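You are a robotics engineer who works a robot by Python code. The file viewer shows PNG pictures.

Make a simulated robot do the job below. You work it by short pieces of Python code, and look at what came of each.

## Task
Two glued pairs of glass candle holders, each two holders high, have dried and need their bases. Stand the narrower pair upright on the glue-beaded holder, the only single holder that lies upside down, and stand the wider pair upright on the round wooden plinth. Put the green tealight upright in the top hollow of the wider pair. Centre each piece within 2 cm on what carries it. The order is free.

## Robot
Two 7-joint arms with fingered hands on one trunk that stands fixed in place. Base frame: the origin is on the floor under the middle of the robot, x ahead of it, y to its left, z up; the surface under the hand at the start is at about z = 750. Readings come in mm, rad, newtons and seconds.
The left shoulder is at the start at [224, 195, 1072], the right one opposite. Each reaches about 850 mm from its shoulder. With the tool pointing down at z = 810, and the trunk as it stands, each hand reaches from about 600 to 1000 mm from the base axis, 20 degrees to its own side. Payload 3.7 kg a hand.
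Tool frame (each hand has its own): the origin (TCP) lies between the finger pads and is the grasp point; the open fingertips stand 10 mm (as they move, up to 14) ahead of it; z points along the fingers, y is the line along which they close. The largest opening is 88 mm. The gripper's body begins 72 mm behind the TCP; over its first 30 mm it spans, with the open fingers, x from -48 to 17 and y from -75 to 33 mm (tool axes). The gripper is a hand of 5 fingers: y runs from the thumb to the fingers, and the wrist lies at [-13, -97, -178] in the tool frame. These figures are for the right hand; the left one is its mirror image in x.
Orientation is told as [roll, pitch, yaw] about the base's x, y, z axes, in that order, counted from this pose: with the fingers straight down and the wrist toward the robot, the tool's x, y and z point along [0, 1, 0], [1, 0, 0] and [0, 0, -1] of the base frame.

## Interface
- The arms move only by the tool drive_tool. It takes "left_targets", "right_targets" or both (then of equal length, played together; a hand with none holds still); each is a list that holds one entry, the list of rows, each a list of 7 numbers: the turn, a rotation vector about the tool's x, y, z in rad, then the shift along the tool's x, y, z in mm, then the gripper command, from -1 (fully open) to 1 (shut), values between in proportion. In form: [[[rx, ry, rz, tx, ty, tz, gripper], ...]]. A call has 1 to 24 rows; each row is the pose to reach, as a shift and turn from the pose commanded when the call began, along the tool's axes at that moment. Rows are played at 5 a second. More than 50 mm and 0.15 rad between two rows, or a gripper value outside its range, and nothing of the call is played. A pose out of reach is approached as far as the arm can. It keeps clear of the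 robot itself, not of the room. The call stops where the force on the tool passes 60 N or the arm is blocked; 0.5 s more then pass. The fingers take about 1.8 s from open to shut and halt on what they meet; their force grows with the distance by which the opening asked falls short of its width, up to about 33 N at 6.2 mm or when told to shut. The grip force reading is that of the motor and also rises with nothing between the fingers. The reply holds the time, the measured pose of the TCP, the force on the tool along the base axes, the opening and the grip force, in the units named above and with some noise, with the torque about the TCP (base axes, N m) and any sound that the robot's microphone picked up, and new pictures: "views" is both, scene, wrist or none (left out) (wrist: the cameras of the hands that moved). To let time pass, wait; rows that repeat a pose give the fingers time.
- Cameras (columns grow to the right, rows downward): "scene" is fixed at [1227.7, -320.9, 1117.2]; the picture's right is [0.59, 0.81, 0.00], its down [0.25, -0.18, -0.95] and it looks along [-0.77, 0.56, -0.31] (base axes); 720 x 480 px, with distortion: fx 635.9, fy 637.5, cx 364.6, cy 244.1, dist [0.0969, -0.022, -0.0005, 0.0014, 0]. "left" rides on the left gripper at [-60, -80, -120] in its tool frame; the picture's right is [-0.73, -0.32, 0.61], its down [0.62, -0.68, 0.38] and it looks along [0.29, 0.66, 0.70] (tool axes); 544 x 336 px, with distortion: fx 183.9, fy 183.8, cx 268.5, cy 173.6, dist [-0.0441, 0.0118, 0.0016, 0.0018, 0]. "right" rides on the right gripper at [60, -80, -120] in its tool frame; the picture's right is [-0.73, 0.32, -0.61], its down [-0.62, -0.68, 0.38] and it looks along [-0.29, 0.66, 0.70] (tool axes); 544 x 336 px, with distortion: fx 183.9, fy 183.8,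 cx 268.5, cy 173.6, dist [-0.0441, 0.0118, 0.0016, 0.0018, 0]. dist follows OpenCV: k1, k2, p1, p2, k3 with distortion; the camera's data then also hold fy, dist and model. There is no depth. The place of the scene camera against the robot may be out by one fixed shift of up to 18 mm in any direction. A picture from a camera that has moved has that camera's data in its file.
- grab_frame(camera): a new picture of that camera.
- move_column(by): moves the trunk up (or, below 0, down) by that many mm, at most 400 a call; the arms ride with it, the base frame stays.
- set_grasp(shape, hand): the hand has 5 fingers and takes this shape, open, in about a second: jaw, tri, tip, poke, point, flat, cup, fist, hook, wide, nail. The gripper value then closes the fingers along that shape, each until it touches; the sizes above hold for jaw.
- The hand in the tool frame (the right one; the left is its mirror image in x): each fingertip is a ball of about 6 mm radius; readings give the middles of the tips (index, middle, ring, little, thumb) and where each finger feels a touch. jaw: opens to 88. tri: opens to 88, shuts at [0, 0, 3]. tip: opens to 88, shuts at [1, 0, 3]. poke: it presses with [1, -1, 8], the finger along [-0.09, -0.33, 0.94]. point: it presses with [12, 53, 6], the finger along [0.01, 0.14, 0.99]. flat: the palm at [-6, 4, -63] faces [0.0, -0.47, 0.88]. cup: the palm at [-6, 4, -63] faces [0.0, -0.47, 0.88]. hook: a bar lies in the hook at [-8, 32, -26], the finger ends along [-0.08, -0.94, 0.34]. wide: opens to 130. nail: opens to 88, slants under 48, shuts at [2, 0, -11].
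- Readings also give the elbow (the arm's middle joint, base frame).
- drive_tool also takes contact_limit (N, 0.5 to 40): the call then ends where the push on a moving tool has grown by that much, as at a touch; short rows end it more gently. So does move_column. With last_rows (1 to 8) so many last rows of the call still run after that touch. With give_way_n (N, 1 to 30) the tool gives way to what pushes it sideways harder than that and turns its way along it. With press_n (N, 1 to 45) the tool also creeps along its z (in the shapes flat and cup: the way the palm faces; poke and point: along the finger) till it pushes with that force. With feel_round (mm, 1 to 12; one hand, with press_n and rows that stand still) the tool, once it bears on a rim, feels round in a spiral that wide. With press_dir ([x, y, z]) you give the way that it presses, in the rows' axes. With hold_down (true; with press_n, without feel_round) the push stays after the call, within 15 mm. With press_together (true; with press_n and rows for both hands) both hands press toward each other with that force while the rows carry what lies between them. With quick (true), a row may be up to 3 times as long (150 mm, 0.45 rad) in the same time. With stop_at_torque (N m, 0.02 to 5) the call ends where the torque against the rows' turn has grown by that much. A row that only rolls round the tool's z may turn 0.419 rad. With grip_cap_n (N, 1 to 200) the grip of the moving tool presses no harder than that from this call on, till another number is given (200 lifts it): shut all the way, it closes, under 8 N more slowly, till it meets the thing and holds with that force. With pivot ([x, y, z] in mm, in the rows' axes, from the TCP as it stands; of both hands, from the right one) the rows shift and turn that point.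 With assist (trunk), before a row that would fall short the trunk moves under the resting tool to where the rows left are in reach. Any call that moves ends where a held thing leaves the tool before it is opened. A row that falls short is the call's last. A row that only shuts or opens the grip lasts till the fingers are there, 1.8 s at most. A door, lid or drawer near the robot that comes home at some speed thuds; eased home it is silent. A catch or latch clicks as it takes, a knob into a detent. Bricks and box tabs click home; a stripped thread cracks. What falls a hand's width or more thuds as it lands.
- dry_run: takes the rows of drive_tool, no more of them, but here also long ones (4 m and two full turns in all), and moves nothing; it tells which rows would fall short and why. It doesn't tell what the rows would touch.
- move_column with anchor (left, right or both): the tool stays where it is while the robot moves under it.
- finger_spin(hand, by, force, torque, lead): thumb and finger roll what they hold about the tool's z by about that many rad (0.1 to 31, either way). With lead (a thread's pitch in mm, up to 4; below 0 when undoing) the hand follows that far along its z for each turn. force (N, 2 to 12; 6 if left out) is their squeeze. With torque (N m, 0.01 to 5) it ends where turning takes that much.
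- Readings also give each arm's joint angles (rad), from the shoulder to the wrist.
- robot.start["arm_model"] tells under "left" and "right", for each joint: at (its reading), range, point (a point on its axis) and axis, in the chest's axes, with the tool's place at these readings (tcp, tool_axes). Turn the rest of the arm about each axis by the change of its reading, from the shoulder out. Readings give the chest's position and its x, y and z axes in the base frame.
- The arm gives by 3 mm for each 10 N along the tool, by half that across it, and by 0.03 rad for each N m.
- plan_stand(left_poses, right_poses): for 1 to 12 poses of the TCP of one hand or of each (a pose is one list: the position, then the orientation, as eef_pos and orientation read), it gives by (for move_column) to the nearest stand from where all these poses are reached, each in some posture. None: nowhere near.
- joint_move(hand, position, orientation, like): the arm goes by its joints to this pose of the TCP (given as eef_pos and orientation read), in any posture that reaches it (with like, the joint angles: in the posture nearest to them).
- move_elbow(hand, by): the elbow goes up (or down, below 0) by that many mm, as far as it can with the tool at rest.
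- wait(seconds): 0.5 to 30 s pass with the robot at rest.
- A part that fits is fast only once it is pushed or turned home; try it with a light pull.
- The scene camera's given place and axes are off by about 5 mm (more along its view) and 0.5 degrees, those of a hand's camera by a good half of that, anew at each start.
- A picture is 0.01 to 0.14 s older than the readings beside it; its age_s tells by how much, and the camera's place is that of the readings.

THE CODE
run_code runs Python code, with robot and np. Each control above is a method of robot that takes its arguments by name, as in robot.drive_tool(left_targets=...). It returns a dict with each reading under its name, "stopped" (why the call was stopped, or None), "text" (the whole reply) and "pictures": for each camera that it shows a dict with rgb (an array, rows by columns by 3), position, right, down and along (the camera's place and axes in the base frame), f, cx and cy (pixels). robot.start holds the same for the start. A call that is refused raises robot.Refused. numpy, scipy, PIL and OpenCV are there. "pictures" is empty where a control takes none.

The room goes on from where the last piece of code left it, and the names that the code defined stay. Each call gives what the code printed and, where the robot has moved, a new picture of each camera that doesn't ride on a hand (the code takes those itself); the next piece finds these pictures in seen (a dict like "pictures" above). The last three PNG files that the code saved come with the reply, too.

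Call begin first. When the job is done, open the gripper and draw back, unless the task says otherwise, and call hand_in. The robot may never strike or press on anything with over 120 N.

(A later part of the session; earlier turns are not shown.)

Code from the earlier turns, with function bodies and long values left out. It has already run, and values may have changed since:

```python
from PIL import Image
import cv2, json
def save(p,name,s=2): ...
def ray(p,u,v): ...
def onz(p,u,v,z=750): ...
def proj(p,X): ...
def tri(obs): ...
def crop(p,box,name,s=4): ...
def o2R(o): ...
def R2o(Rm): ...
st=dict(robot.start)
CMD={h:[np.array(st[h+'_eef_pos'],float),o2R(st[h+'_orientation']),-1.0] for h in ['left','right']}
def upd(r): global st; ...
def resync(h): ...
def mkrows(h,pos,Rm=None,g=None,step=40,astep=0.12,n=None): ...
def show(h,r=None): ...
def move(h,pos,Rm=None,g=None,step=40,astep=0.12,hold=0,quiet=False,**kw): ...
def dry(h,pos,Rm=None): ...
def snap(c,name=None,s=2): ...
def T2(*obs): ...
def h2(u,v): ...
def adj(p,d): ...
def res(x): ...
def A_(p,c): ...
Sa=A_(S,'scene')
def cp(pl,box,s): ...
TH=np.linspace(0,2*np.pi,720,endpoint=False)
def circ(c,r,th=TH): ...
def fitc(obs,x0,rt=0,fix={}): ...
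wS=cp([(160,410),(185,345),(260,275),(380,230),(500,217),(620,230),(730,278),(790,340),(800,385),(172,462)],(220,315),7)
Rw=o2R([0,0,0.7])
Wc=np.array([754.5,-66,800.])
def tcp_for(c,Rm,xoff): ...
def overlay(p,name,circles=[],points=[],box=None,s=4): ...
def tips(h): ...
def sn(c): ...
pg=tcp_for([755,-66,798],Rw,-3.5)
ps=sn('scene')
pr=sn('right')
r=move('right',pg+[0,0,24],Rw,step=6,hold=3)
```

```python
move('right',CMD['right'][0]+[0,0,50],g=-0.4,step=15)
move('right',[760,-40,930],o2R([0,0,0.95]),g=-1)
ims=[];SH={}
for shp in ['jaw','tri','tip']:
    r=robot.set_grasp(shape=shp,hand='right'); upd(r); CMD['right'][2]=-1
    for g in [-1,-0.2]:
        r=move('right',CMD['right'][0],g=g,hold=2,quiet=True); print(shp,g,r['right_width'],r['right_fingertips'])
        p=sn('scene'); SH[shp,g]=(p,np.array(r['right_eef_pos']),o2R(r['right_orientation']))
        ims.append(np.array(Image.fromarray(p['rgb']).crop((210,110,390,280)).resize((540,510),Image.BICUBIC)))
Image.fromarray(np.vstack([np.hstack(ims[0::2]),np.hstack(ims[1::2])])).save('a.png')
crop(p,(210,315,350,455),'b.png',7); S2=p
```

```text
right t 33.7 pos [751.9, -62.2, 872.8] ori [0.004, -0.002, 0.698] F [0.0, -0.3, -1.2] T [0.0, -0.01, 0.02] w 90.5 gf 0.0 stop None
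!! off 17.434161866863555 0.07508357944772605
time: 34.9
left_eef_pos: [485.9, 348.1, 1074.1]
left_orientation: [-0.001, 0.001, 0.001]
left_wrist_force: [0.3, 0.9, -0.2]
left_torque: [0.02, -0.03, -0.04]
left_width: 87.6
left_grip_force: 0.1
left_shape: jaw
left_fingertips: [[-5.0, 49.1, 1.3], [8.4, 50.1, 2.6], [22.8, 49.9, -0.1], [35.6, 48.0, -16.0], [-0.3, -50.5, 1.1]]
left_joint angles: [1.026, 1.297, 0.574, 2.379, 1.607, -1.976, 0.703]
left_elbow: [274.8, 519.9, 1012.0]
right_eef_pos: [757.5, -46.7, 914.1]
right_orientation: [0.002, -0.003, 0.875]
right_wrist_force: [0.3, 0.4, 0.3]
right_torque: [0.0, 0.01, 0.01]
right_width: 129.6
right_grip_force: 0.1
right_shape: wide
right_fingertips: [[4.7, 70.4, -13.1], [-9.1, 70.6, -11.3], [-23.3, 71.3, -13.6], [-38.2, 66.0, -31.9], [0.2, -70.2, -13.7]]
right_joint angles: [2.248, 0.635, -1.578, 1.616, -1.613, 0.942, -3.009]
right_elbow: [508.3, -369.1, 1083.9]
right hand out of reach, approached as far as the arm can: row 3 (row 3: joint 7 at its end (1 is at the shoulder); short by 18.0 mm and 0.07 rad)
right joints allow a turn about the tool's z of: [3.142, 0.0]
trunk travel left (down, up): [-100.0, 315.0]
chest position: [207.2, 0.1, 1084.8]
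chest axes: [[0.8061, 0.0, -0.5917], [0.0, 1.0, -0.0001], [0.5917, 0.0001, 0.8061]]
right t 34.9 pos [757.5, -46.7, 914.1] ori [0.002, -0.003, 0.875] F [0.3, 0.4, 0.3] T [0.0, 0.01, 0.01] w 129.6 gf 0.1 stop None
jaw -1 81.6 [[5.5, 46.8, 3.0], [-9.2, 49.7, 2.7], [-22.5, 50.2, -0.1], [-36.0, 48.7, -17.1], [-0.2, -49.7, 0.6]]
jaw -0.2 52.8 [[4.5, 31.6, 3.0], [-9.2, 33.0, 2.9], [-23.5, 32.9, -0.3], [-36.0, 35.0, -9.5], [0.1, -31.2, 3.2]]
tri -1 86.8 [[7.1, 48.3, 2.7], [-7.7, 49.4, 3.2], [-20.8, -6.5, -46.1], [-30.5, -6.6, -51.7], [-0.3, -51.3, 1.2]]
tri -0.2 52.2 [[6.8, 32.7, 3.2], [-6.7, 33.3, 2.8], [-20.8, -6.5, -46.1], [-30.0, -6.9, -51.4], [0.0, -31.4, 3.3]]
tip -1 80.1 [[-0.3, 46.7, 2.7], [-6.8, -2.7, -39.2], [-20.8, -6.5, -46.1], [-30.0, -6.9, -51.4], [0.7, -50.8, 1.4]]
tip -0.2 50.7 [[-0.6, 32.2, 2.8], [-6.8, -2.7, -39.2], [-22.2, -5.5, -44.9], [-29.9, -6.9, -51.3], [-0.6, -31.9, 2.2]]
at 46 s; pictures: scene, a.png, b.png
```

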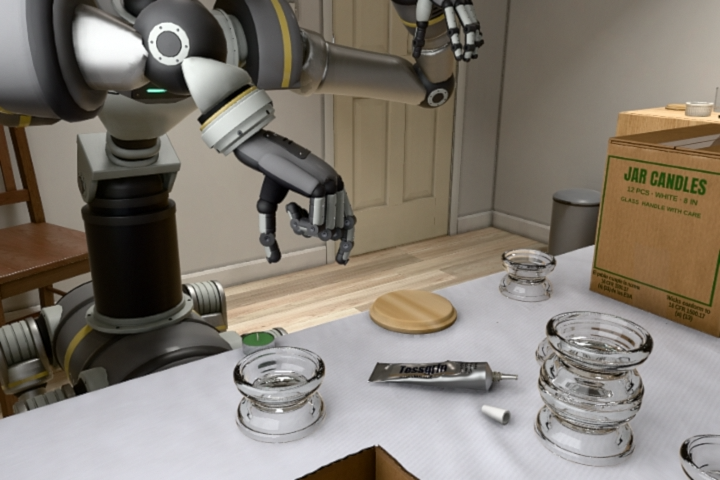

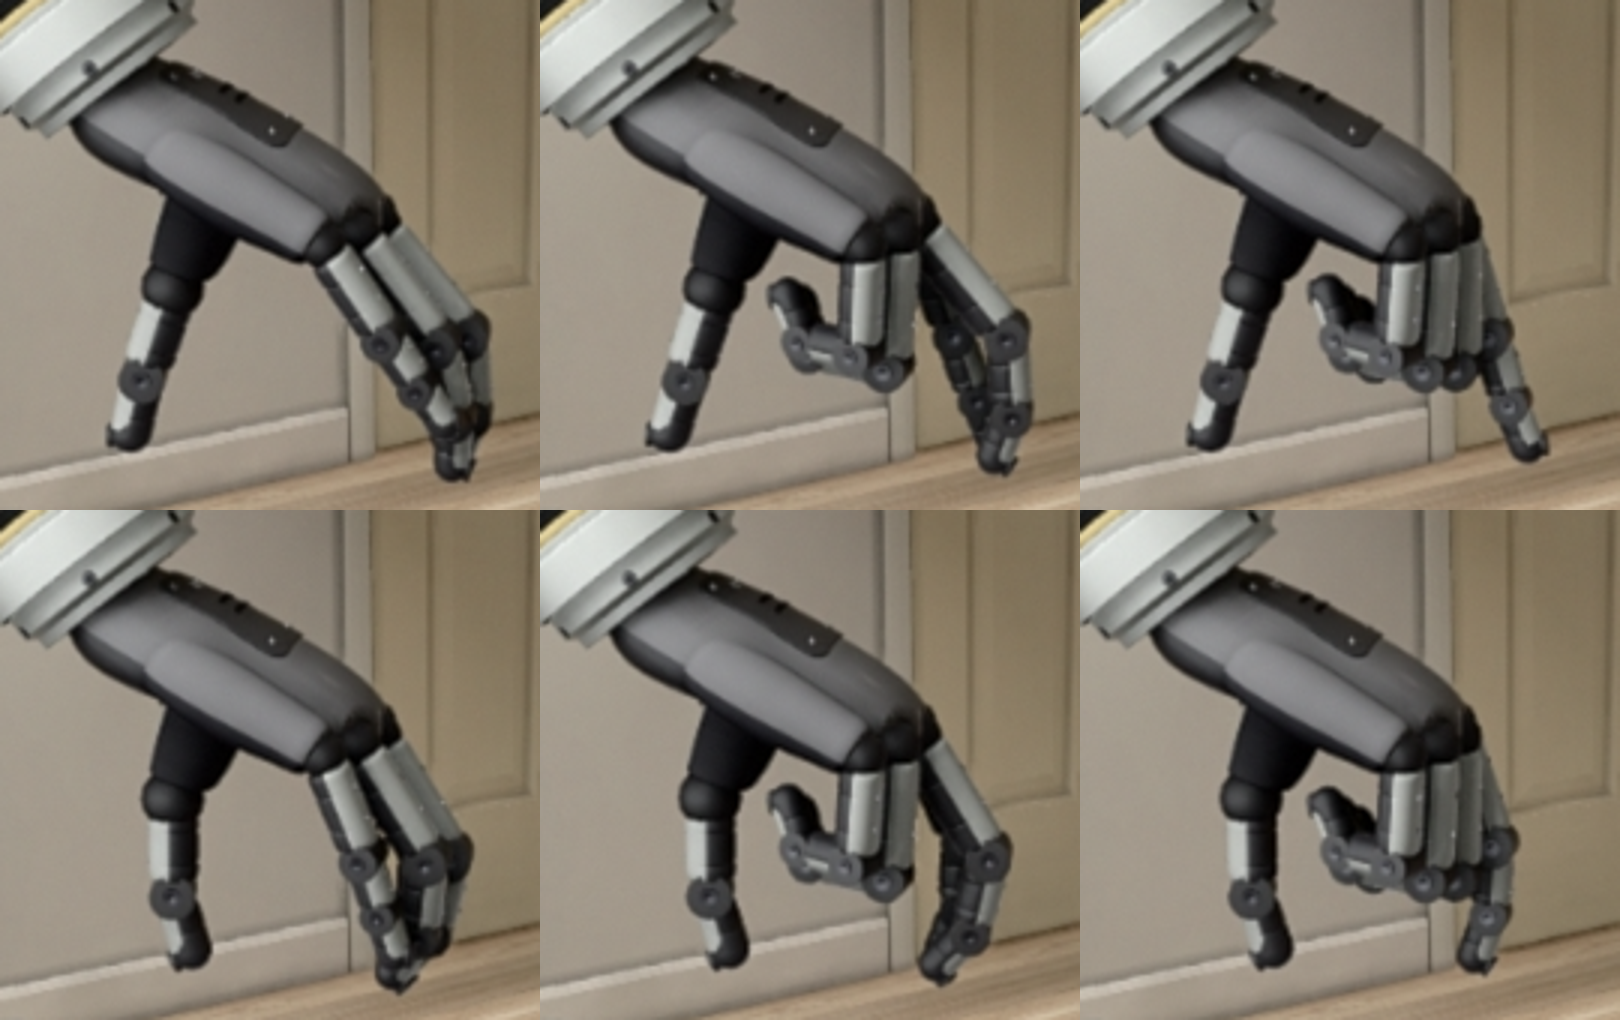

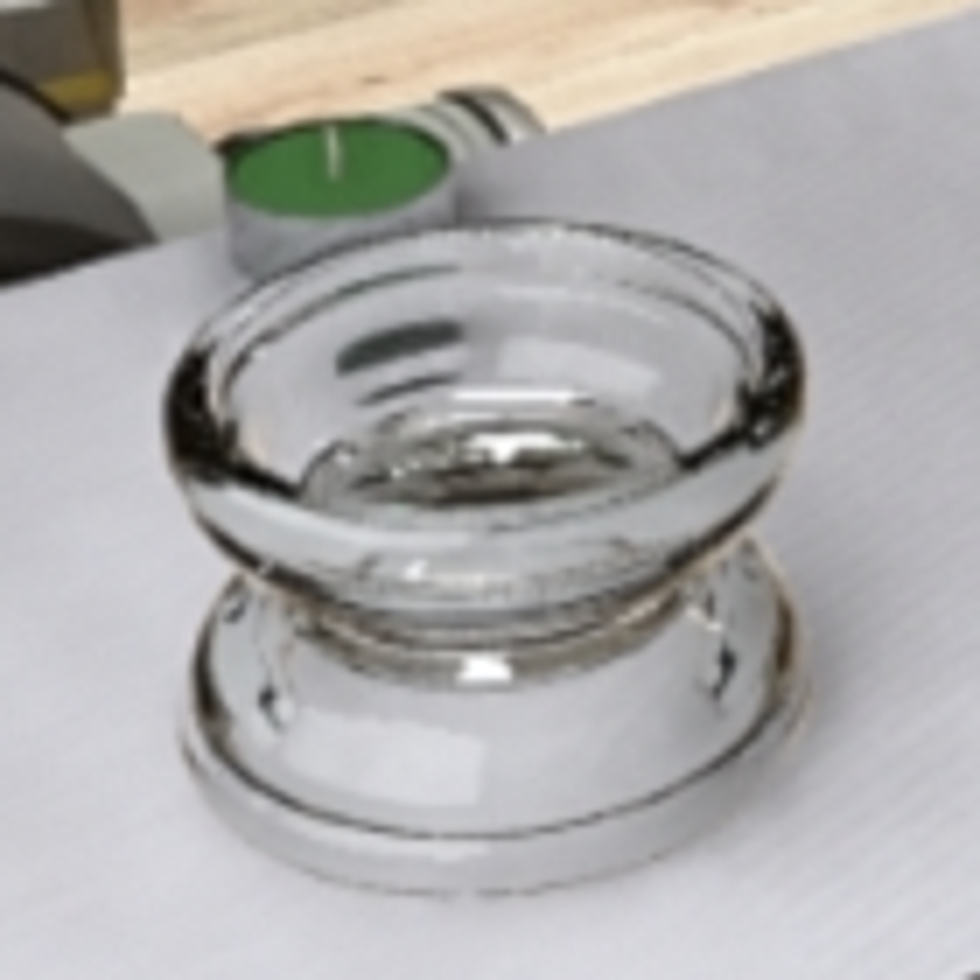

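```python
w2=cp([(164,415),(190,345),(265,275),(385,230),(505,217),(625,230),(735,278),(795,340),(805,385),(176,466)],(210,315),7)
a=fitc([(S2,w2)],[745,-70,800,43.2],4.5,{2:799.9,3:43.2}); b=fitc([(Sa,wS)],[745,-70,800,43.2],4.5,{2:799.9,3:43.2}); print(a,b)
def totool(key,uv,xt,off):
    p,pos,Rm=SH[key]; u,v=cp([(uv[0]-off[0],uv[1]-off[1])],(210,110),3)[0]
    o,d=ray(p,u,v); o=Rm.T@(o-pos); d=Rm.T@d; return (o+d*(xt-o[0])/d[0]).round(1)
for n,uv,x in [('th ball',(172,287),0),('th ip',(140,382),-6),('th tip',(131,432),0),('mid pip',(468,340),-15),('mid dip',(470,418),-15),('mid tip',(455,460),-9),('ring mcp',(358,222),-26)]: print(n,totool(('jaw',-1),uv,x,(0,0)))
for n,uv,x in [('th ball',(172,800),0),('th ip',(171,898),-6),('th tip',(191,951),0),('ring pip',(426,868),-29),('ring dip',(428,945),-29)]: print(n,totool(('jaw',-0.2),uv,x,(0,510)))
r=robot.set_grasp(shape='wide',hand='right'); upd(r); CMD['right'][2]=-1
Rw=o2R([0,-0.17,0.6])
dry('right',[748,-72,786],Rw); dry('right',[641,185,800],Rw); dry('right',[641,185,850],Rw)
```

```text
(array([749. , -73.7, 799.9,  43.2]), array([-0.6, -0.6,  0.4,  0.6,  0.3, -0.2, -1.1, -0.5,  0. , -0.4])) (array([754.3, -66.5, 799.9,  43.2]), array([-0.4, -0.6,  0.3,  0.5,  0.3, -0.2, -1. , -0.4, -0. , -0.4]))
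th ball [  0.  -32.5 -43.3]
th ip [ -6.  -42.3 -15.4]
th tip [  0.  -47.5   2.6]
mid pip [-15.   56.8 -32.8]
mid dip [-15.   57.3  -9.1]
mid tip [-9.  52.4  6.3]
ring mcp [-26.   26.8 -69.7]
th ball [  0.  -32.5 -42.4]
th ip [ -6.  -33.  -13.7]
th tip [  0.  -29.1   5.1]
ring pip [-29.   45.8 -31.4]
ring dip [-29.   46.1  -8.4]
every row is in reach
right fingertips at the last pose, as now bent (base frame): [[800.0, -31.0, 809.0], [805.0, -45.0, 804.0], [811.0, -57.0, 806.0], [812.0, -74.0, 818.0], [690.0, -113.0, 785.0]]
every row is in reach
right fingertips at the last pose, as now bent (base frame): [[693.0, 226.0, 823.0], [698.0, 212.0, 818.0], [704.0, 200.0, 820.0], [705.0, 183.0, 831.0], [583.0, 144.0, 798.0]]
every row is in reach
right fingertips at the last pose, as now bent (base frame): [[693.0, 226.0, 873.0], [698.0, 212.0, 868.0], [704.0, 200.0, 870.0], [705.0, 183.0, 881.0], [583.0, 144.0, 848.0]]
at 47 s; pictures: scene
```

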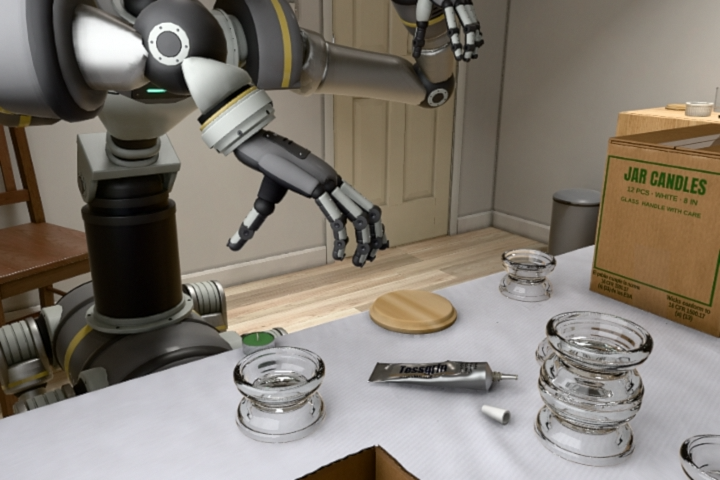

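```python
Wc=np.array([749,-73.5,800.])
Rw=o2R([0,-0.2,0.6])
pg=Wc-Rw@np.array([-4,3,-14.])
print(pg)
move('right',pg+[0,0,60],Rw,g=-0.85)
move('right',pg,Rw,step=12,hold=1,contact_limit=4)
ps=sn('scene'); overlay(ps,'a.png',[(Wc,43.2)],tips('right'),(170,240,400,460),4)
r=move('right',pg,Rw,g=-0.55,hold=1); print(r['right_fingertips'],r.get('right_touch'))
r=move('right',pg,Rw,g=0.6,hold=5,grip_cap_n=20); print(r['right_mean force'],r['right_fingertips'],r.get('right_touch'))
ps=sn('scene'); pr=sn('right')
overlay(ps,'b.png',[(Wc,43.2)],tips('right'),(170,240,400,460),4)
overlay(pr,'c.png',[(Wc,43.2)],tips('right'),(120,100,360,336),4)
```

```text
[746.61  -70.288 785.683]
right t 48.1 pos [747.1, -71.0, 845.1] ori [0.0, -0.202, 0.601] F [0.3, 0.1, -0.5] T [0.0, -0.02, -0.03] w 120.8 gf 0.0 stop None
right t 51.1 pos [747.1, -69.6, 785.0] ori [-0.002, -0.199, 0.601] F [-0.8, -0.8, -0.1] T [0.01, 0.0, 0.0] w 120.3 gf 0.2 stop None
right t 52.8 pos [747.0, -69.6, 785.0] ori [-0.002, -0.199, 0.601] F [0.0, 0.2, -0.7] T [0.02, -0.03, -0.01] w 101.2 gf 0.1 stop None
[[5.0, 55.7, -2.4], [-8.6, 55.6, 0.2], [-23.1, 57.4, -4.2], [-35.8, 54.1, -21.2], [0.4, -56.6, -2.0]] None
right t 54.5 pos [747.0, -69.3, 785.4] ori [-0.001, -0.204, 0.604] F [-0.4, 0.6, 0.0] T [0.11, -0.11, 0.02] w 80.0 gf 19.8 stop None
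[-0.37, 0.28, 0.61] [[6.3, 49.8, 2.3], [-8.3, 44.4, 3.0], [-23.1, 45.1, -0.5], [-35.5, 40.4, -11.7], [0.2, -44.5, 1.1]] [[4.7, 43.7, -10.0], [-8.8, 42.6, -2.0], [-23.1, 43.2, -4.8], None, [1.3, -37.0, -24.0]]
at 55 s; pictures: scene, a.png, b.png, c.png
```

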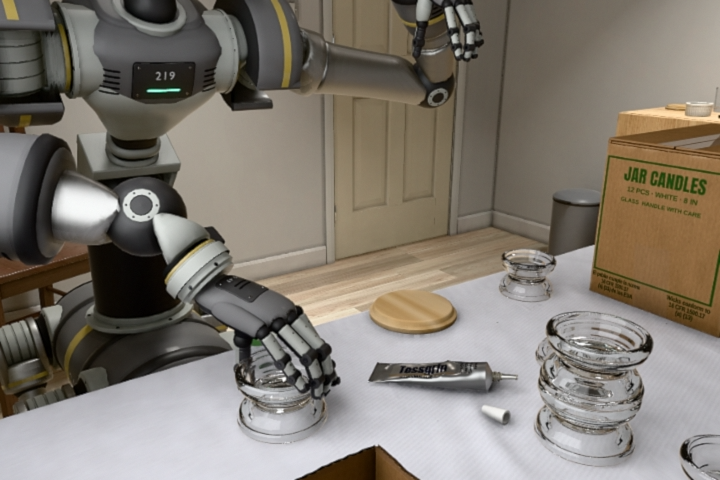

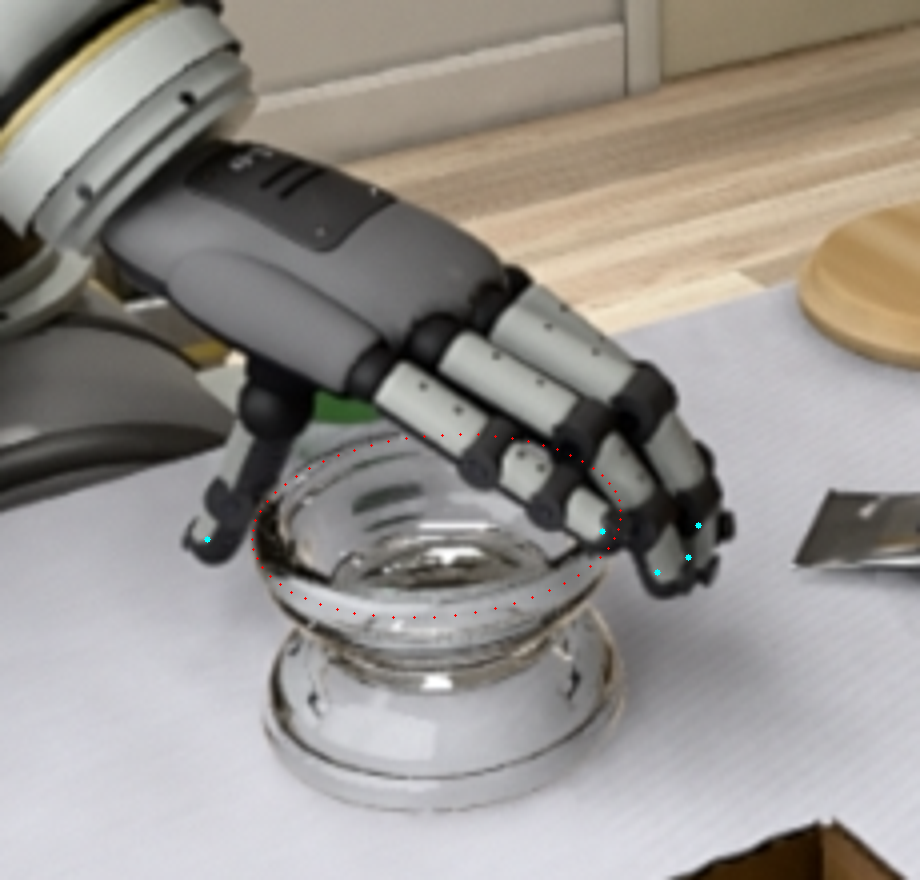

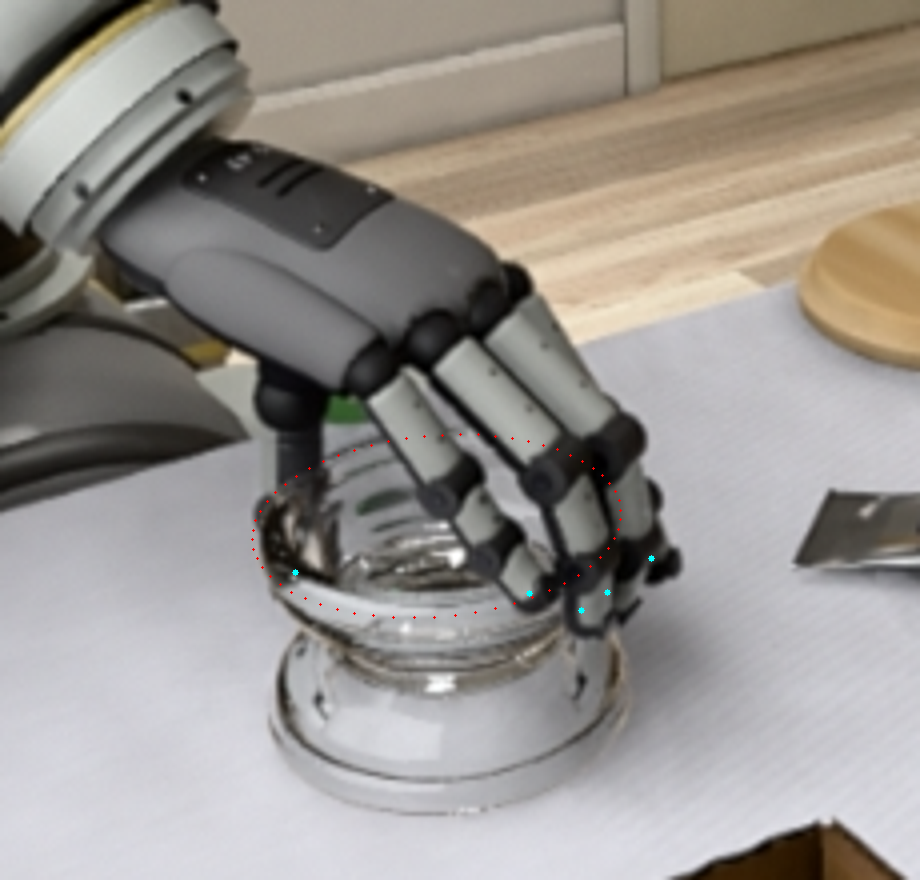

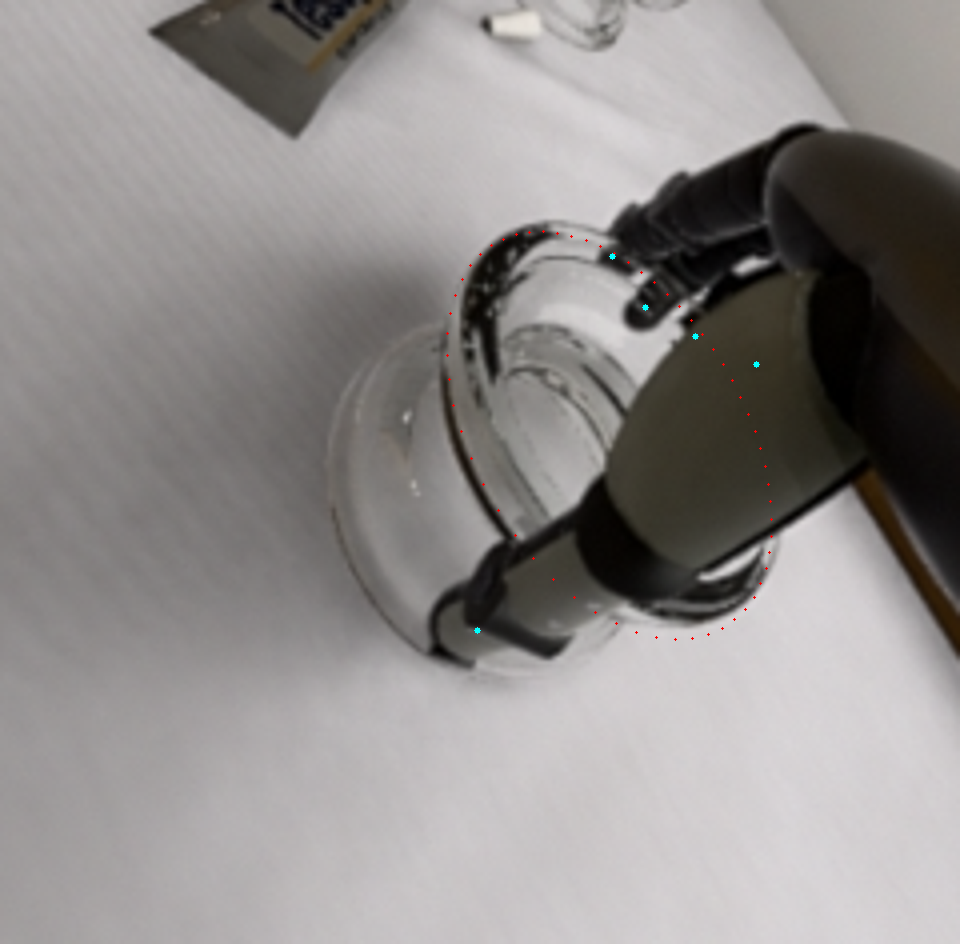

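```python
def rep(h,r): print('  Fm',r.get(h+'_mean force'),'tips',r[h+'_fingertips'],'touch',r.get(h+'_touch'))
for dz in [3,7]:
    r=move('right',pg+[0,0,dz],Rw,step=2,hold=4); rep('right',r)
r=robot.wait(seconds=3); upd(r); show('right',r); rep('right',r)
ps=sn('scene'); pr=sn('right')
overlay(ps,'b.png',[(Wc+[0,0,7],43.2),(Wc+[0,0,7-47.5],43.2)],tips('right'),(170,240,400,460),4)
overlay(pr,'c.png',[(Wc+[0,0,7],43.2),(Wc+[0,0,7-47.5],43.2)],tips('right'),(120,100,360,336),4)
```

```text
right t 55.8 pos [747.4, -70.5, 785.9] ori [0.001, -0.198, 0.601] F [-0.8, 0.0, -3.4] T [0.04, 0.01, 0.01] w 76.6 gf 19.8 stop None
  Fm [-0.12, 0.32, -2.35] tips [[5.5, 48.0, 1.2], [-8.3, 44.4, 3.0], [-23.1, 45.1, -0.5], [-34.9, 41.0, -12.8], [-1.2, -45.0, 2.4]] touch [[5.5, 43.0, -9.7], [-8.7, 43.8, -1.8], [-23.5, 43.1, -5.7], None, [0.2, -37.1, -23.1]]
right t 57.3 pos [746.4, -69.5, 791.4] ori [0.001, -0.198, 0.601] F [0.2, -0.5, -2.2] T [0.04, 0.01, 0.01] w 76.2 gf 19.8 stop None
  Fm [-0.1, -0.16, -3.05] tips [[5.5, 48.1, 2.8], [-10.4, 45.6, 3.5], [-23.1, 45.1, -0.5], [-34.9, 41.0, -12.8], [0.3, -45.3, 2.0]] touch [[4.5, 42.9, -8.6], [-9.5, 43.5, -1.4], [-22.8, 43.1, -4.7], None, [1.1, -37.3, -23.0]]
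right t 60.3 pos [746.3, -69.4, 791.2] ori [0.001, -0.198, 0.601] F [-0.2, 0.4, -3.7] T [0.02, 0.0, -0.02] w 76.0 gf 19.4 stop None
  Fm [-0.02, 0.0, -3.25] tips [[5.6, 48.1, 3.4], [-9.2, 43.4, 3.2], [-22.4, 44.8, 0.7], [-34.9, 41.0, -12.8], [-0.9, -45.1, 2.2]] touch [[5.2, 42.5, -10.1], [-9.1, 42.6, -1.1], [-23.2, 42.9, -4.9], None, [0.0, -36.8, -23.0]]
at 60 s; pictures: scene, b.png, c.png
```

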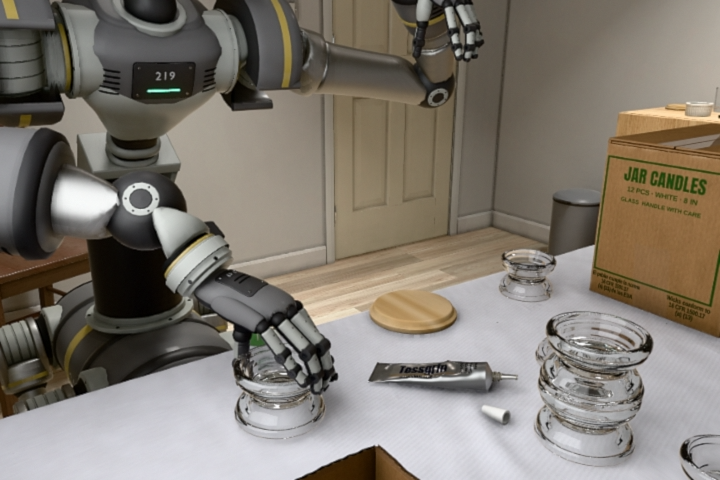

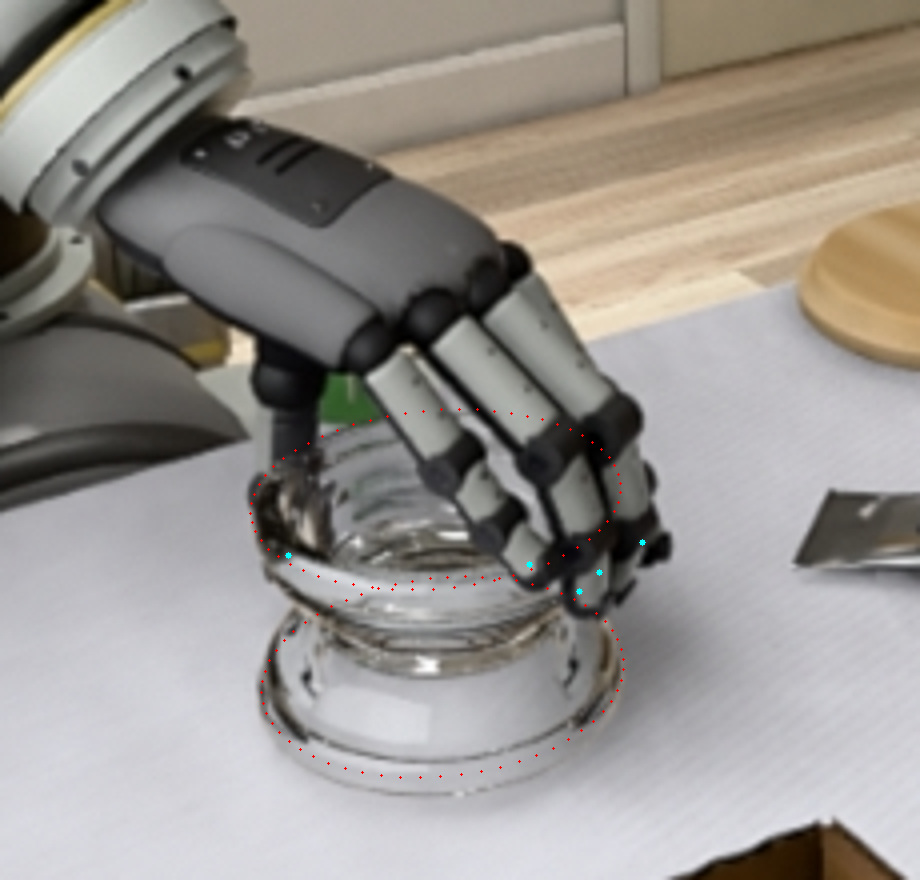

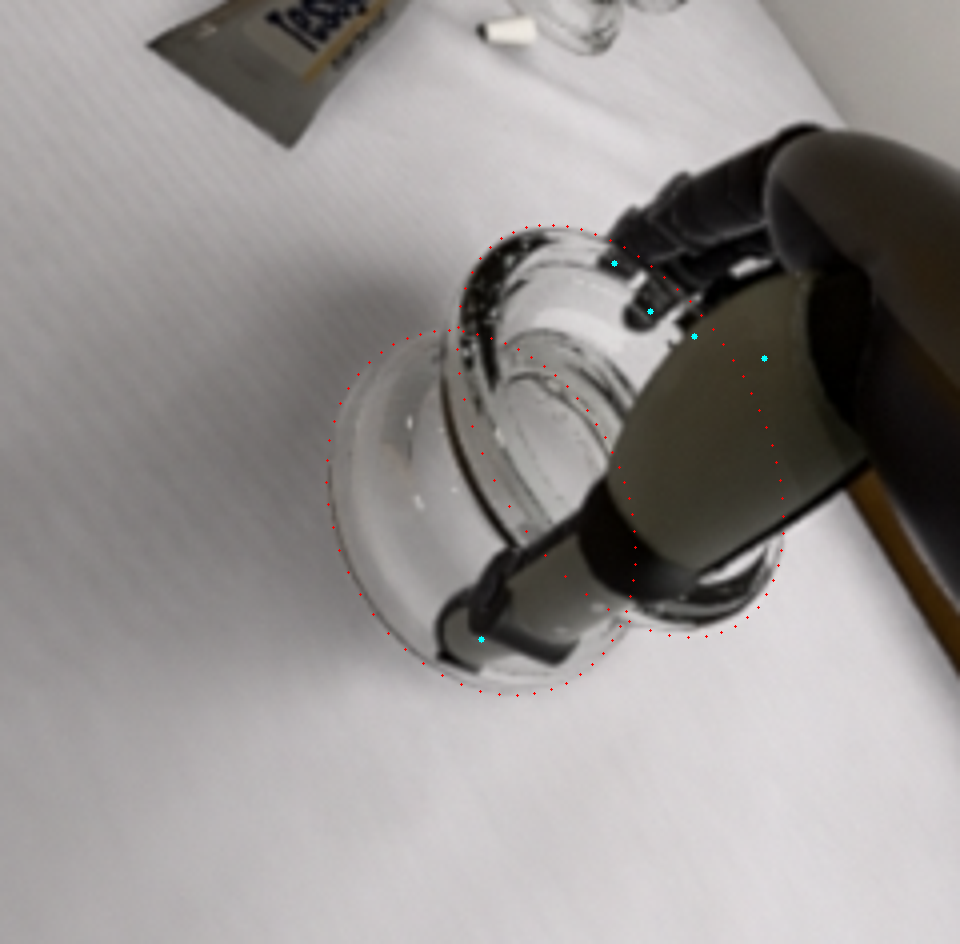

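```python
r=move('right',pg+[0,0,40],Rw,step=8,hold=2); rep('right',r)
Pc=np.array([640.5,185.3,764.])
offW=pg-np.array([749,-73.5,749.])
pp=Pc+offW
if not r['stopped']:
    r=move('right',[pp[0],pp[1],pg[2]+40],Rw,step=14,hold=2); rep('right',r)
ps=sn('scene'); pr=sn('right')
c=np.array([Pc[0],Pc[1],839.])
overlay(ps,'b.png',[(c,43.2),(c+[0,0,-47.5],43.2),(Pc,51)],tips('right'),(320,170,500,350),5)
overlay(pr,'c.png',[(c,43.2),(c+[0,0,-47.5],43.2),(Pc,51)],tips('right'),(120,100,360,336),4)
```

```text
right t 61.8 pos [747.5, -70.8, 824.4] ori [0.001, -0.198, 0.601] F [0.4, 0.1, -3.2] T [0.02, 0.02, 0.02] w 75.5 gf 20.2 stop None
  Fm [0.53, -0.02, -3.39] tips [[5.6, 48.1, 3.4], [-9.2, 43.4, 3.2], [-22.4, 44.8, 0.7], [-34.9, 41.0, -12.8], [-0.3, -45.0, 2.4]] touch [[5.3, 42.3, -10.0], [-8.6, 43.2, -0.6], [-23.4, 42.2, -4.9], None, [0.8, -38.2, -23.4]]
right t 66.5 pos [637.8, 187.8, 825.1] ori [0.001, -0.198, 0.601] F [-0.5, 0.2, -3.5] T [0.03, 0.05, -0.01] w 76.0 gf 19.7 stop None
  Fm [-0.36, 0.59, -3.0] tips [[5.6, 48.1, 3.4], [-9.2, 43.4, 3.2], [-22.4, 44.8, 0.7], [-34.9, 41.0, -12.8], [-1.4, -44.4, 2.0]] touch [[4.4, 42.1, -8.8], [-8.6, 42.8, -1.0], [-23.9, 42.6, -5.4], None, [0.2, -38.9, -23.1]]
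at 67 s; pictures: scene, b.png, c.png
```

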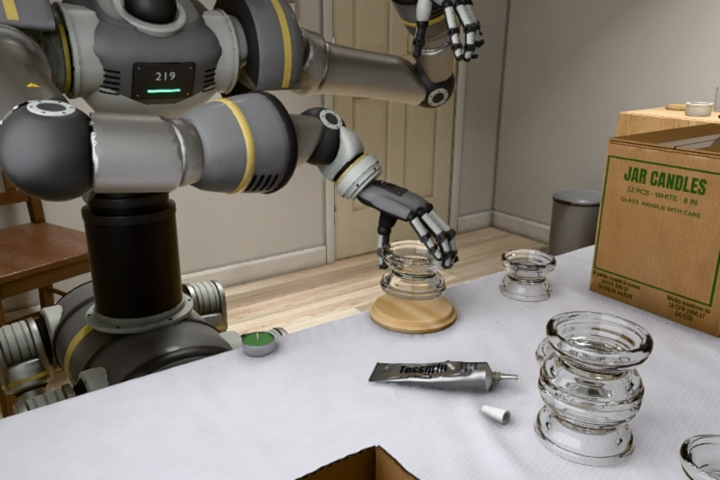

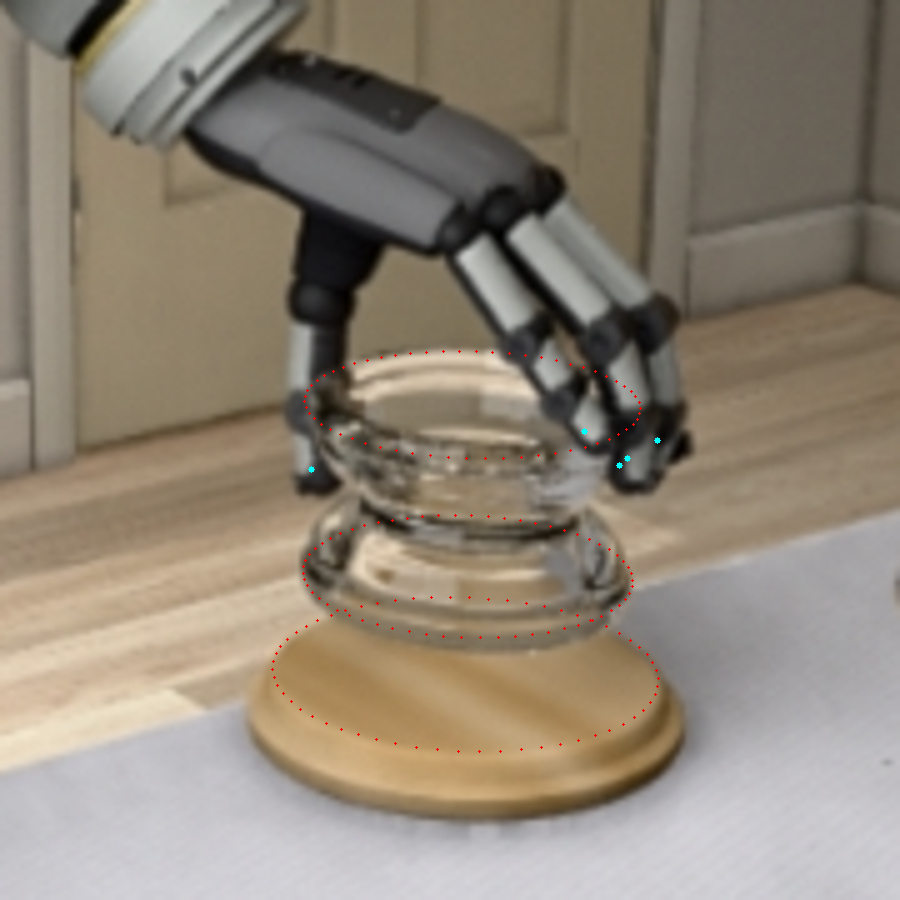

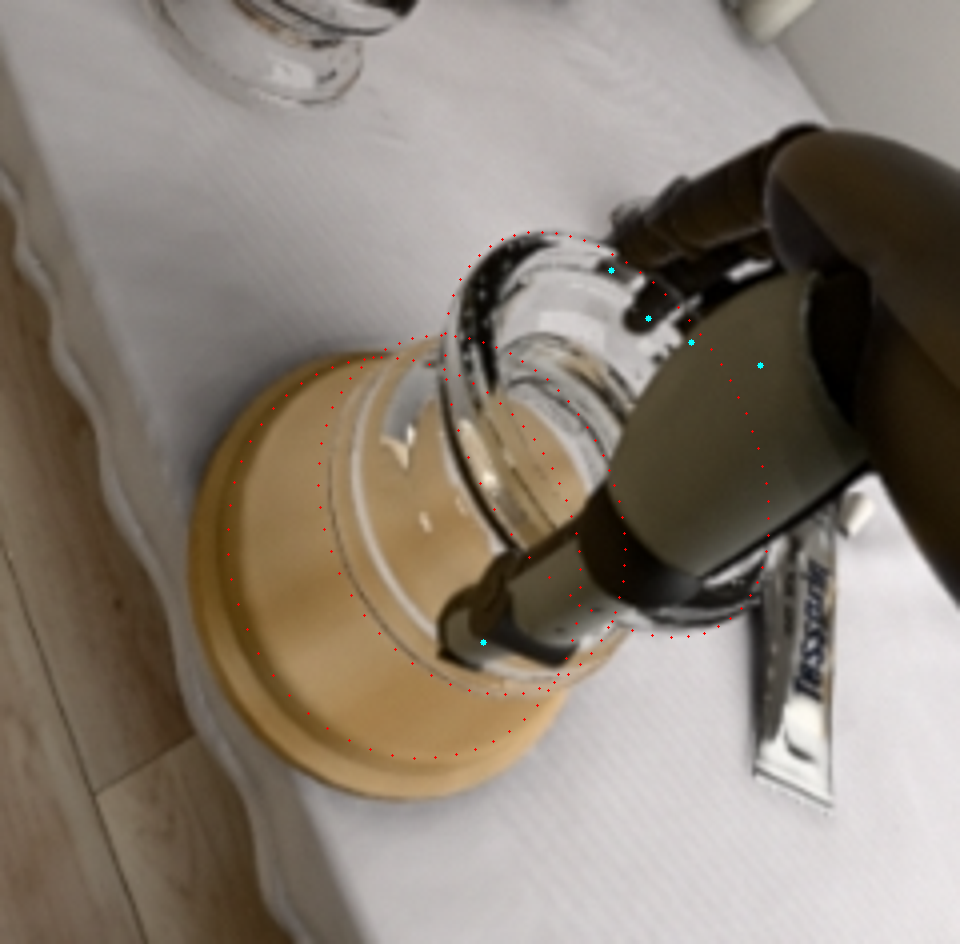

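```python
pp=pp+np.array([-0.5,1,0])
r=move('right',[pp[0],pp[1],809],Rw,step=6,hold=2); rep('right',r)
r=move('right',[pp[0],pp[1],797],Rw,step=1.2,contact_limit=3)
r=robot.wait(seconds=0.6); upd(r); show('right',r); rep('right',r)
ps=sn('scene')
c=np.array([Pc[0],Pc[1],815.])
overlay(ps,'b.png',[(c,43.2),(c+[0,0,-47.5],43.2),(Pc,51)],tips('right'),(320,170,500,350),5)
```

```text
right t 67.6 pos [637.2, 188.1, 807.7] ori [0.001, -0.198, 0.601] F [-0.4, -0.4, -3.6] T [0.05, -0.01, -0.04] w 78.2 gf 20.3 stop None
  Fm [-0.05, -0.12, -2.76] tips [[5.6, 48.1, 3.4], [-9.2, 43.4, 3.2], [-22.4, 44.8, 0.7], [-34.9, 41.0, -12.8], [-0.1, -46.8, 2.1]] touch [[4.2, 42.7, -8.5], [-9.2, 43.0, -1.2], [-23.0, 42.5, -5.6], None, [0.3, -37.2, -23.0]]
!! off 6.515845264008078 0.001548334131105299
time: 69.5
left_eef_pos: [486.1, 348.1, 1074.1]
left_orientation: [-0.001, 0.003, 0.001]
left_wrist_force: [0.0, 1.0, -0.4]
left_torque: [0.01, -0.04, 0.0]
left_width: 87.6
left_grip_force: 0.0
left_shape: jaw
left_fingertips: [[-5.0, 49.1, 1.3], [8.4, 50.1, 2.6], [22.8, 49.9, -0.1], [35.6, 48.0, -16.0], [-0.3, -50.5, 1.1]]
left_joint angles: [1.028, 1.299, 0.576, 2.377, 1.611, -1.976, 0.705]
left_elbow: [276.0, 519.1, 1013.3]
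right_eef_pos: [637.1, 188.4, 803.4]
right_orientation: [0.001, -0.2, 0.601]
right_wrist_force: [0.6, -0.4, -1.5]
right_torque: [0.07, -0.06, -0.03]
right_width: 78.2
right_grip_force: 19.7
right_shape: wide
right_fingertips: [[5.6, 48.1, 3.4], [-9.7, 44.4, 3.6], [-22.4, 44.8, 0.7], [-34.9, 41.0, -12.8], [-0.1, -46.8, 2.1]]
right_touch: [[4.4, 42.2, -9.0], [-9.3, 42.7, -0.7], [-22.6, 42.8, -4.9], -, [1.3, -36.3, -22.9]]
right_joint angles: [1.927, 0.113, -1.639, 1.787, -2.658, 1.189, -1.88]
right_elbow: [545.9, -205.1, 976.7]
right joints allow a turn about the tool's z of: [1.92, -0.873]
trunk travel left (down, up): [-100.0, 315.0]
chest position: [208.2, 0.5, 1083.8]
chest axes: [[0.805, 0.0, -0.5933], [0.0, 1.0, 0.0], [0.5933, 0.0, 0.805]]
stopped in row 7 (right hand): the force on the tool changed by as much as was asked; the commanded pose now lies on the row's line, as far along as the tool got
right t 69.5 pos [637.1, 188.4, 803.4] ori [0.001, -0.2, 0.601] F [0.6, -0.4, -1.5] T [0.07, -0.06, -0.03] w 78.2 gf 19.7 stop stopped in row 7 (right hand): the force on the tool changed by as much as was asked; the commanded pose now lies on the row's line, as far along as the tool got
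right t 70.1 pos [637.2, 188.4, 803.5] ori [0.001, -0.2, 0.601] F [-0.6, 0.2, -1.0] T [0.01, -0.02, -0.02] w 78.2 gf 20.1 stop None
  Fm [0.44, -0.19, -1.58] tips [[5.6, 48.1, 3.4], [-9.1, 44.7, 3.5], [-22.4, 44.8, 0.7], [-34.9, 41.0, -12.8], [-0.1, -46.8, 2.1]] touch [[4.5, 42.1, -8.3], [-8.0, 43.4, -1.5], [-22.9, 41.6, -4.3], None, [0.8, -37.5, -23.0]]
at 70 s; pictures: scene, b.png
```

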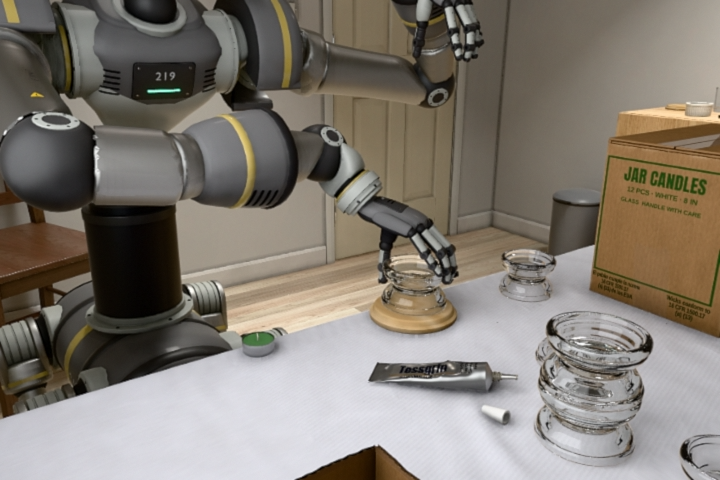

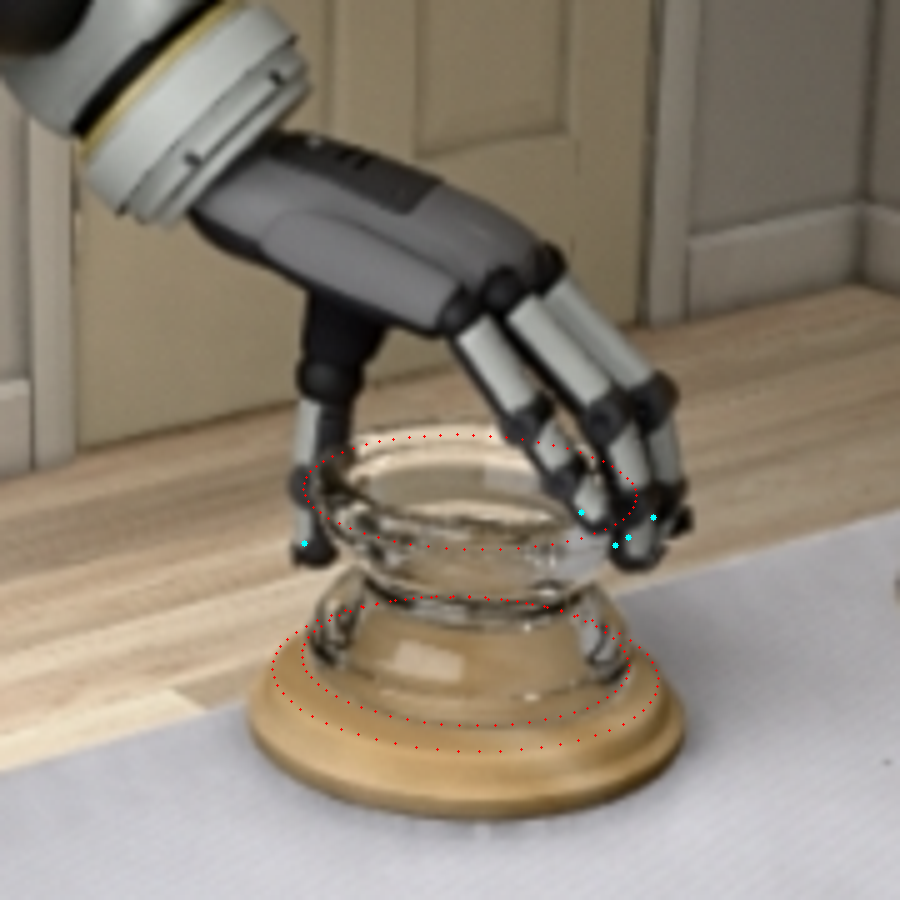

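```python
p0=CMD['right'][0].copy()
r=move('right',p0+[0,0,-1.5],step=0.75,hold=3); rep('right',r)
if r['right_mean force'][2]<-1.0:
    r=move('right',CMD['right'][0]+[0,0,-1.],step=0.5,hold=3); rep('right',r)
r=move('right',CMD['right'][0],g=-0.85,hold=3); rep('right',r)
r=move('right',CMD['right'][0]+[0,0,70],step=12,contact_limit=4)
r=move('right',[660,110,915],o2R([0,0,0.5]))
ps=sn('scene'); pr=sn('right'); S3,V7=ps,pr
crop(ps,(355,235,475,345),'a.png',8); save(pr,'b.png')
```

```text
right t 71.4 pos [636.8, 187.6, 803.9] ori [-0.001, -0.203, 0.602] F [0.4, -0.2, 0.8] T [0.14, -0.13, -0.05] w 81.8 gf 20.4 stop None
  Fm [0.66, -0.85, 1.2] tips [[4.5, 49.0, 2.0], [-8.3, 43.9, 5.3], [-22.4, 44.8, 0.7], [-34.9, 41.0, -12.8], [-0.9, -46.7, 2.4]] touch [[4.3, 42.2, -9.3], [-8.9, 43.5, -1.0], [-23.2, 42.5, -5.1], None, [1.4, -36.9, -23.4]]
right t 74.2 pos [636.9, 187.7, 804.3] ori [-0.001, -0.203, 0.602] F [0.0, -0.2, -0.6] T [-0.01, 0.01, -0.01] w 121.9 gf 0.0 stop None
  Fm [0.03, -0.05, -0.36] tips [[5.2, 66.1, -9.1], [-10.2, 65.5, -6.9], [-23.5, 66.5, -9.6], [-37.1, 61.2, -27.3], [-0.1, -67.1, -8.9]] touch None
right t 77.6 pos [638.1, 190.4, 871.9] ori [-0.001, -0.195, 0.601] F [-0.2, 0.4, -0.2] T [-0.01, 0.02, -0.01] w 121.9 gf 0.0 stop None
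right t 78.7 pos [661.6, 110.2, 917.6] ori [0.002, -0.002, 0.5] F [-0.3, -0.8, 0.3] T [-0.03, -0.02, 0.01] w 121.9 gf 0.2 stop None
at 79 s; pictures: scene, a.png, b.png
```

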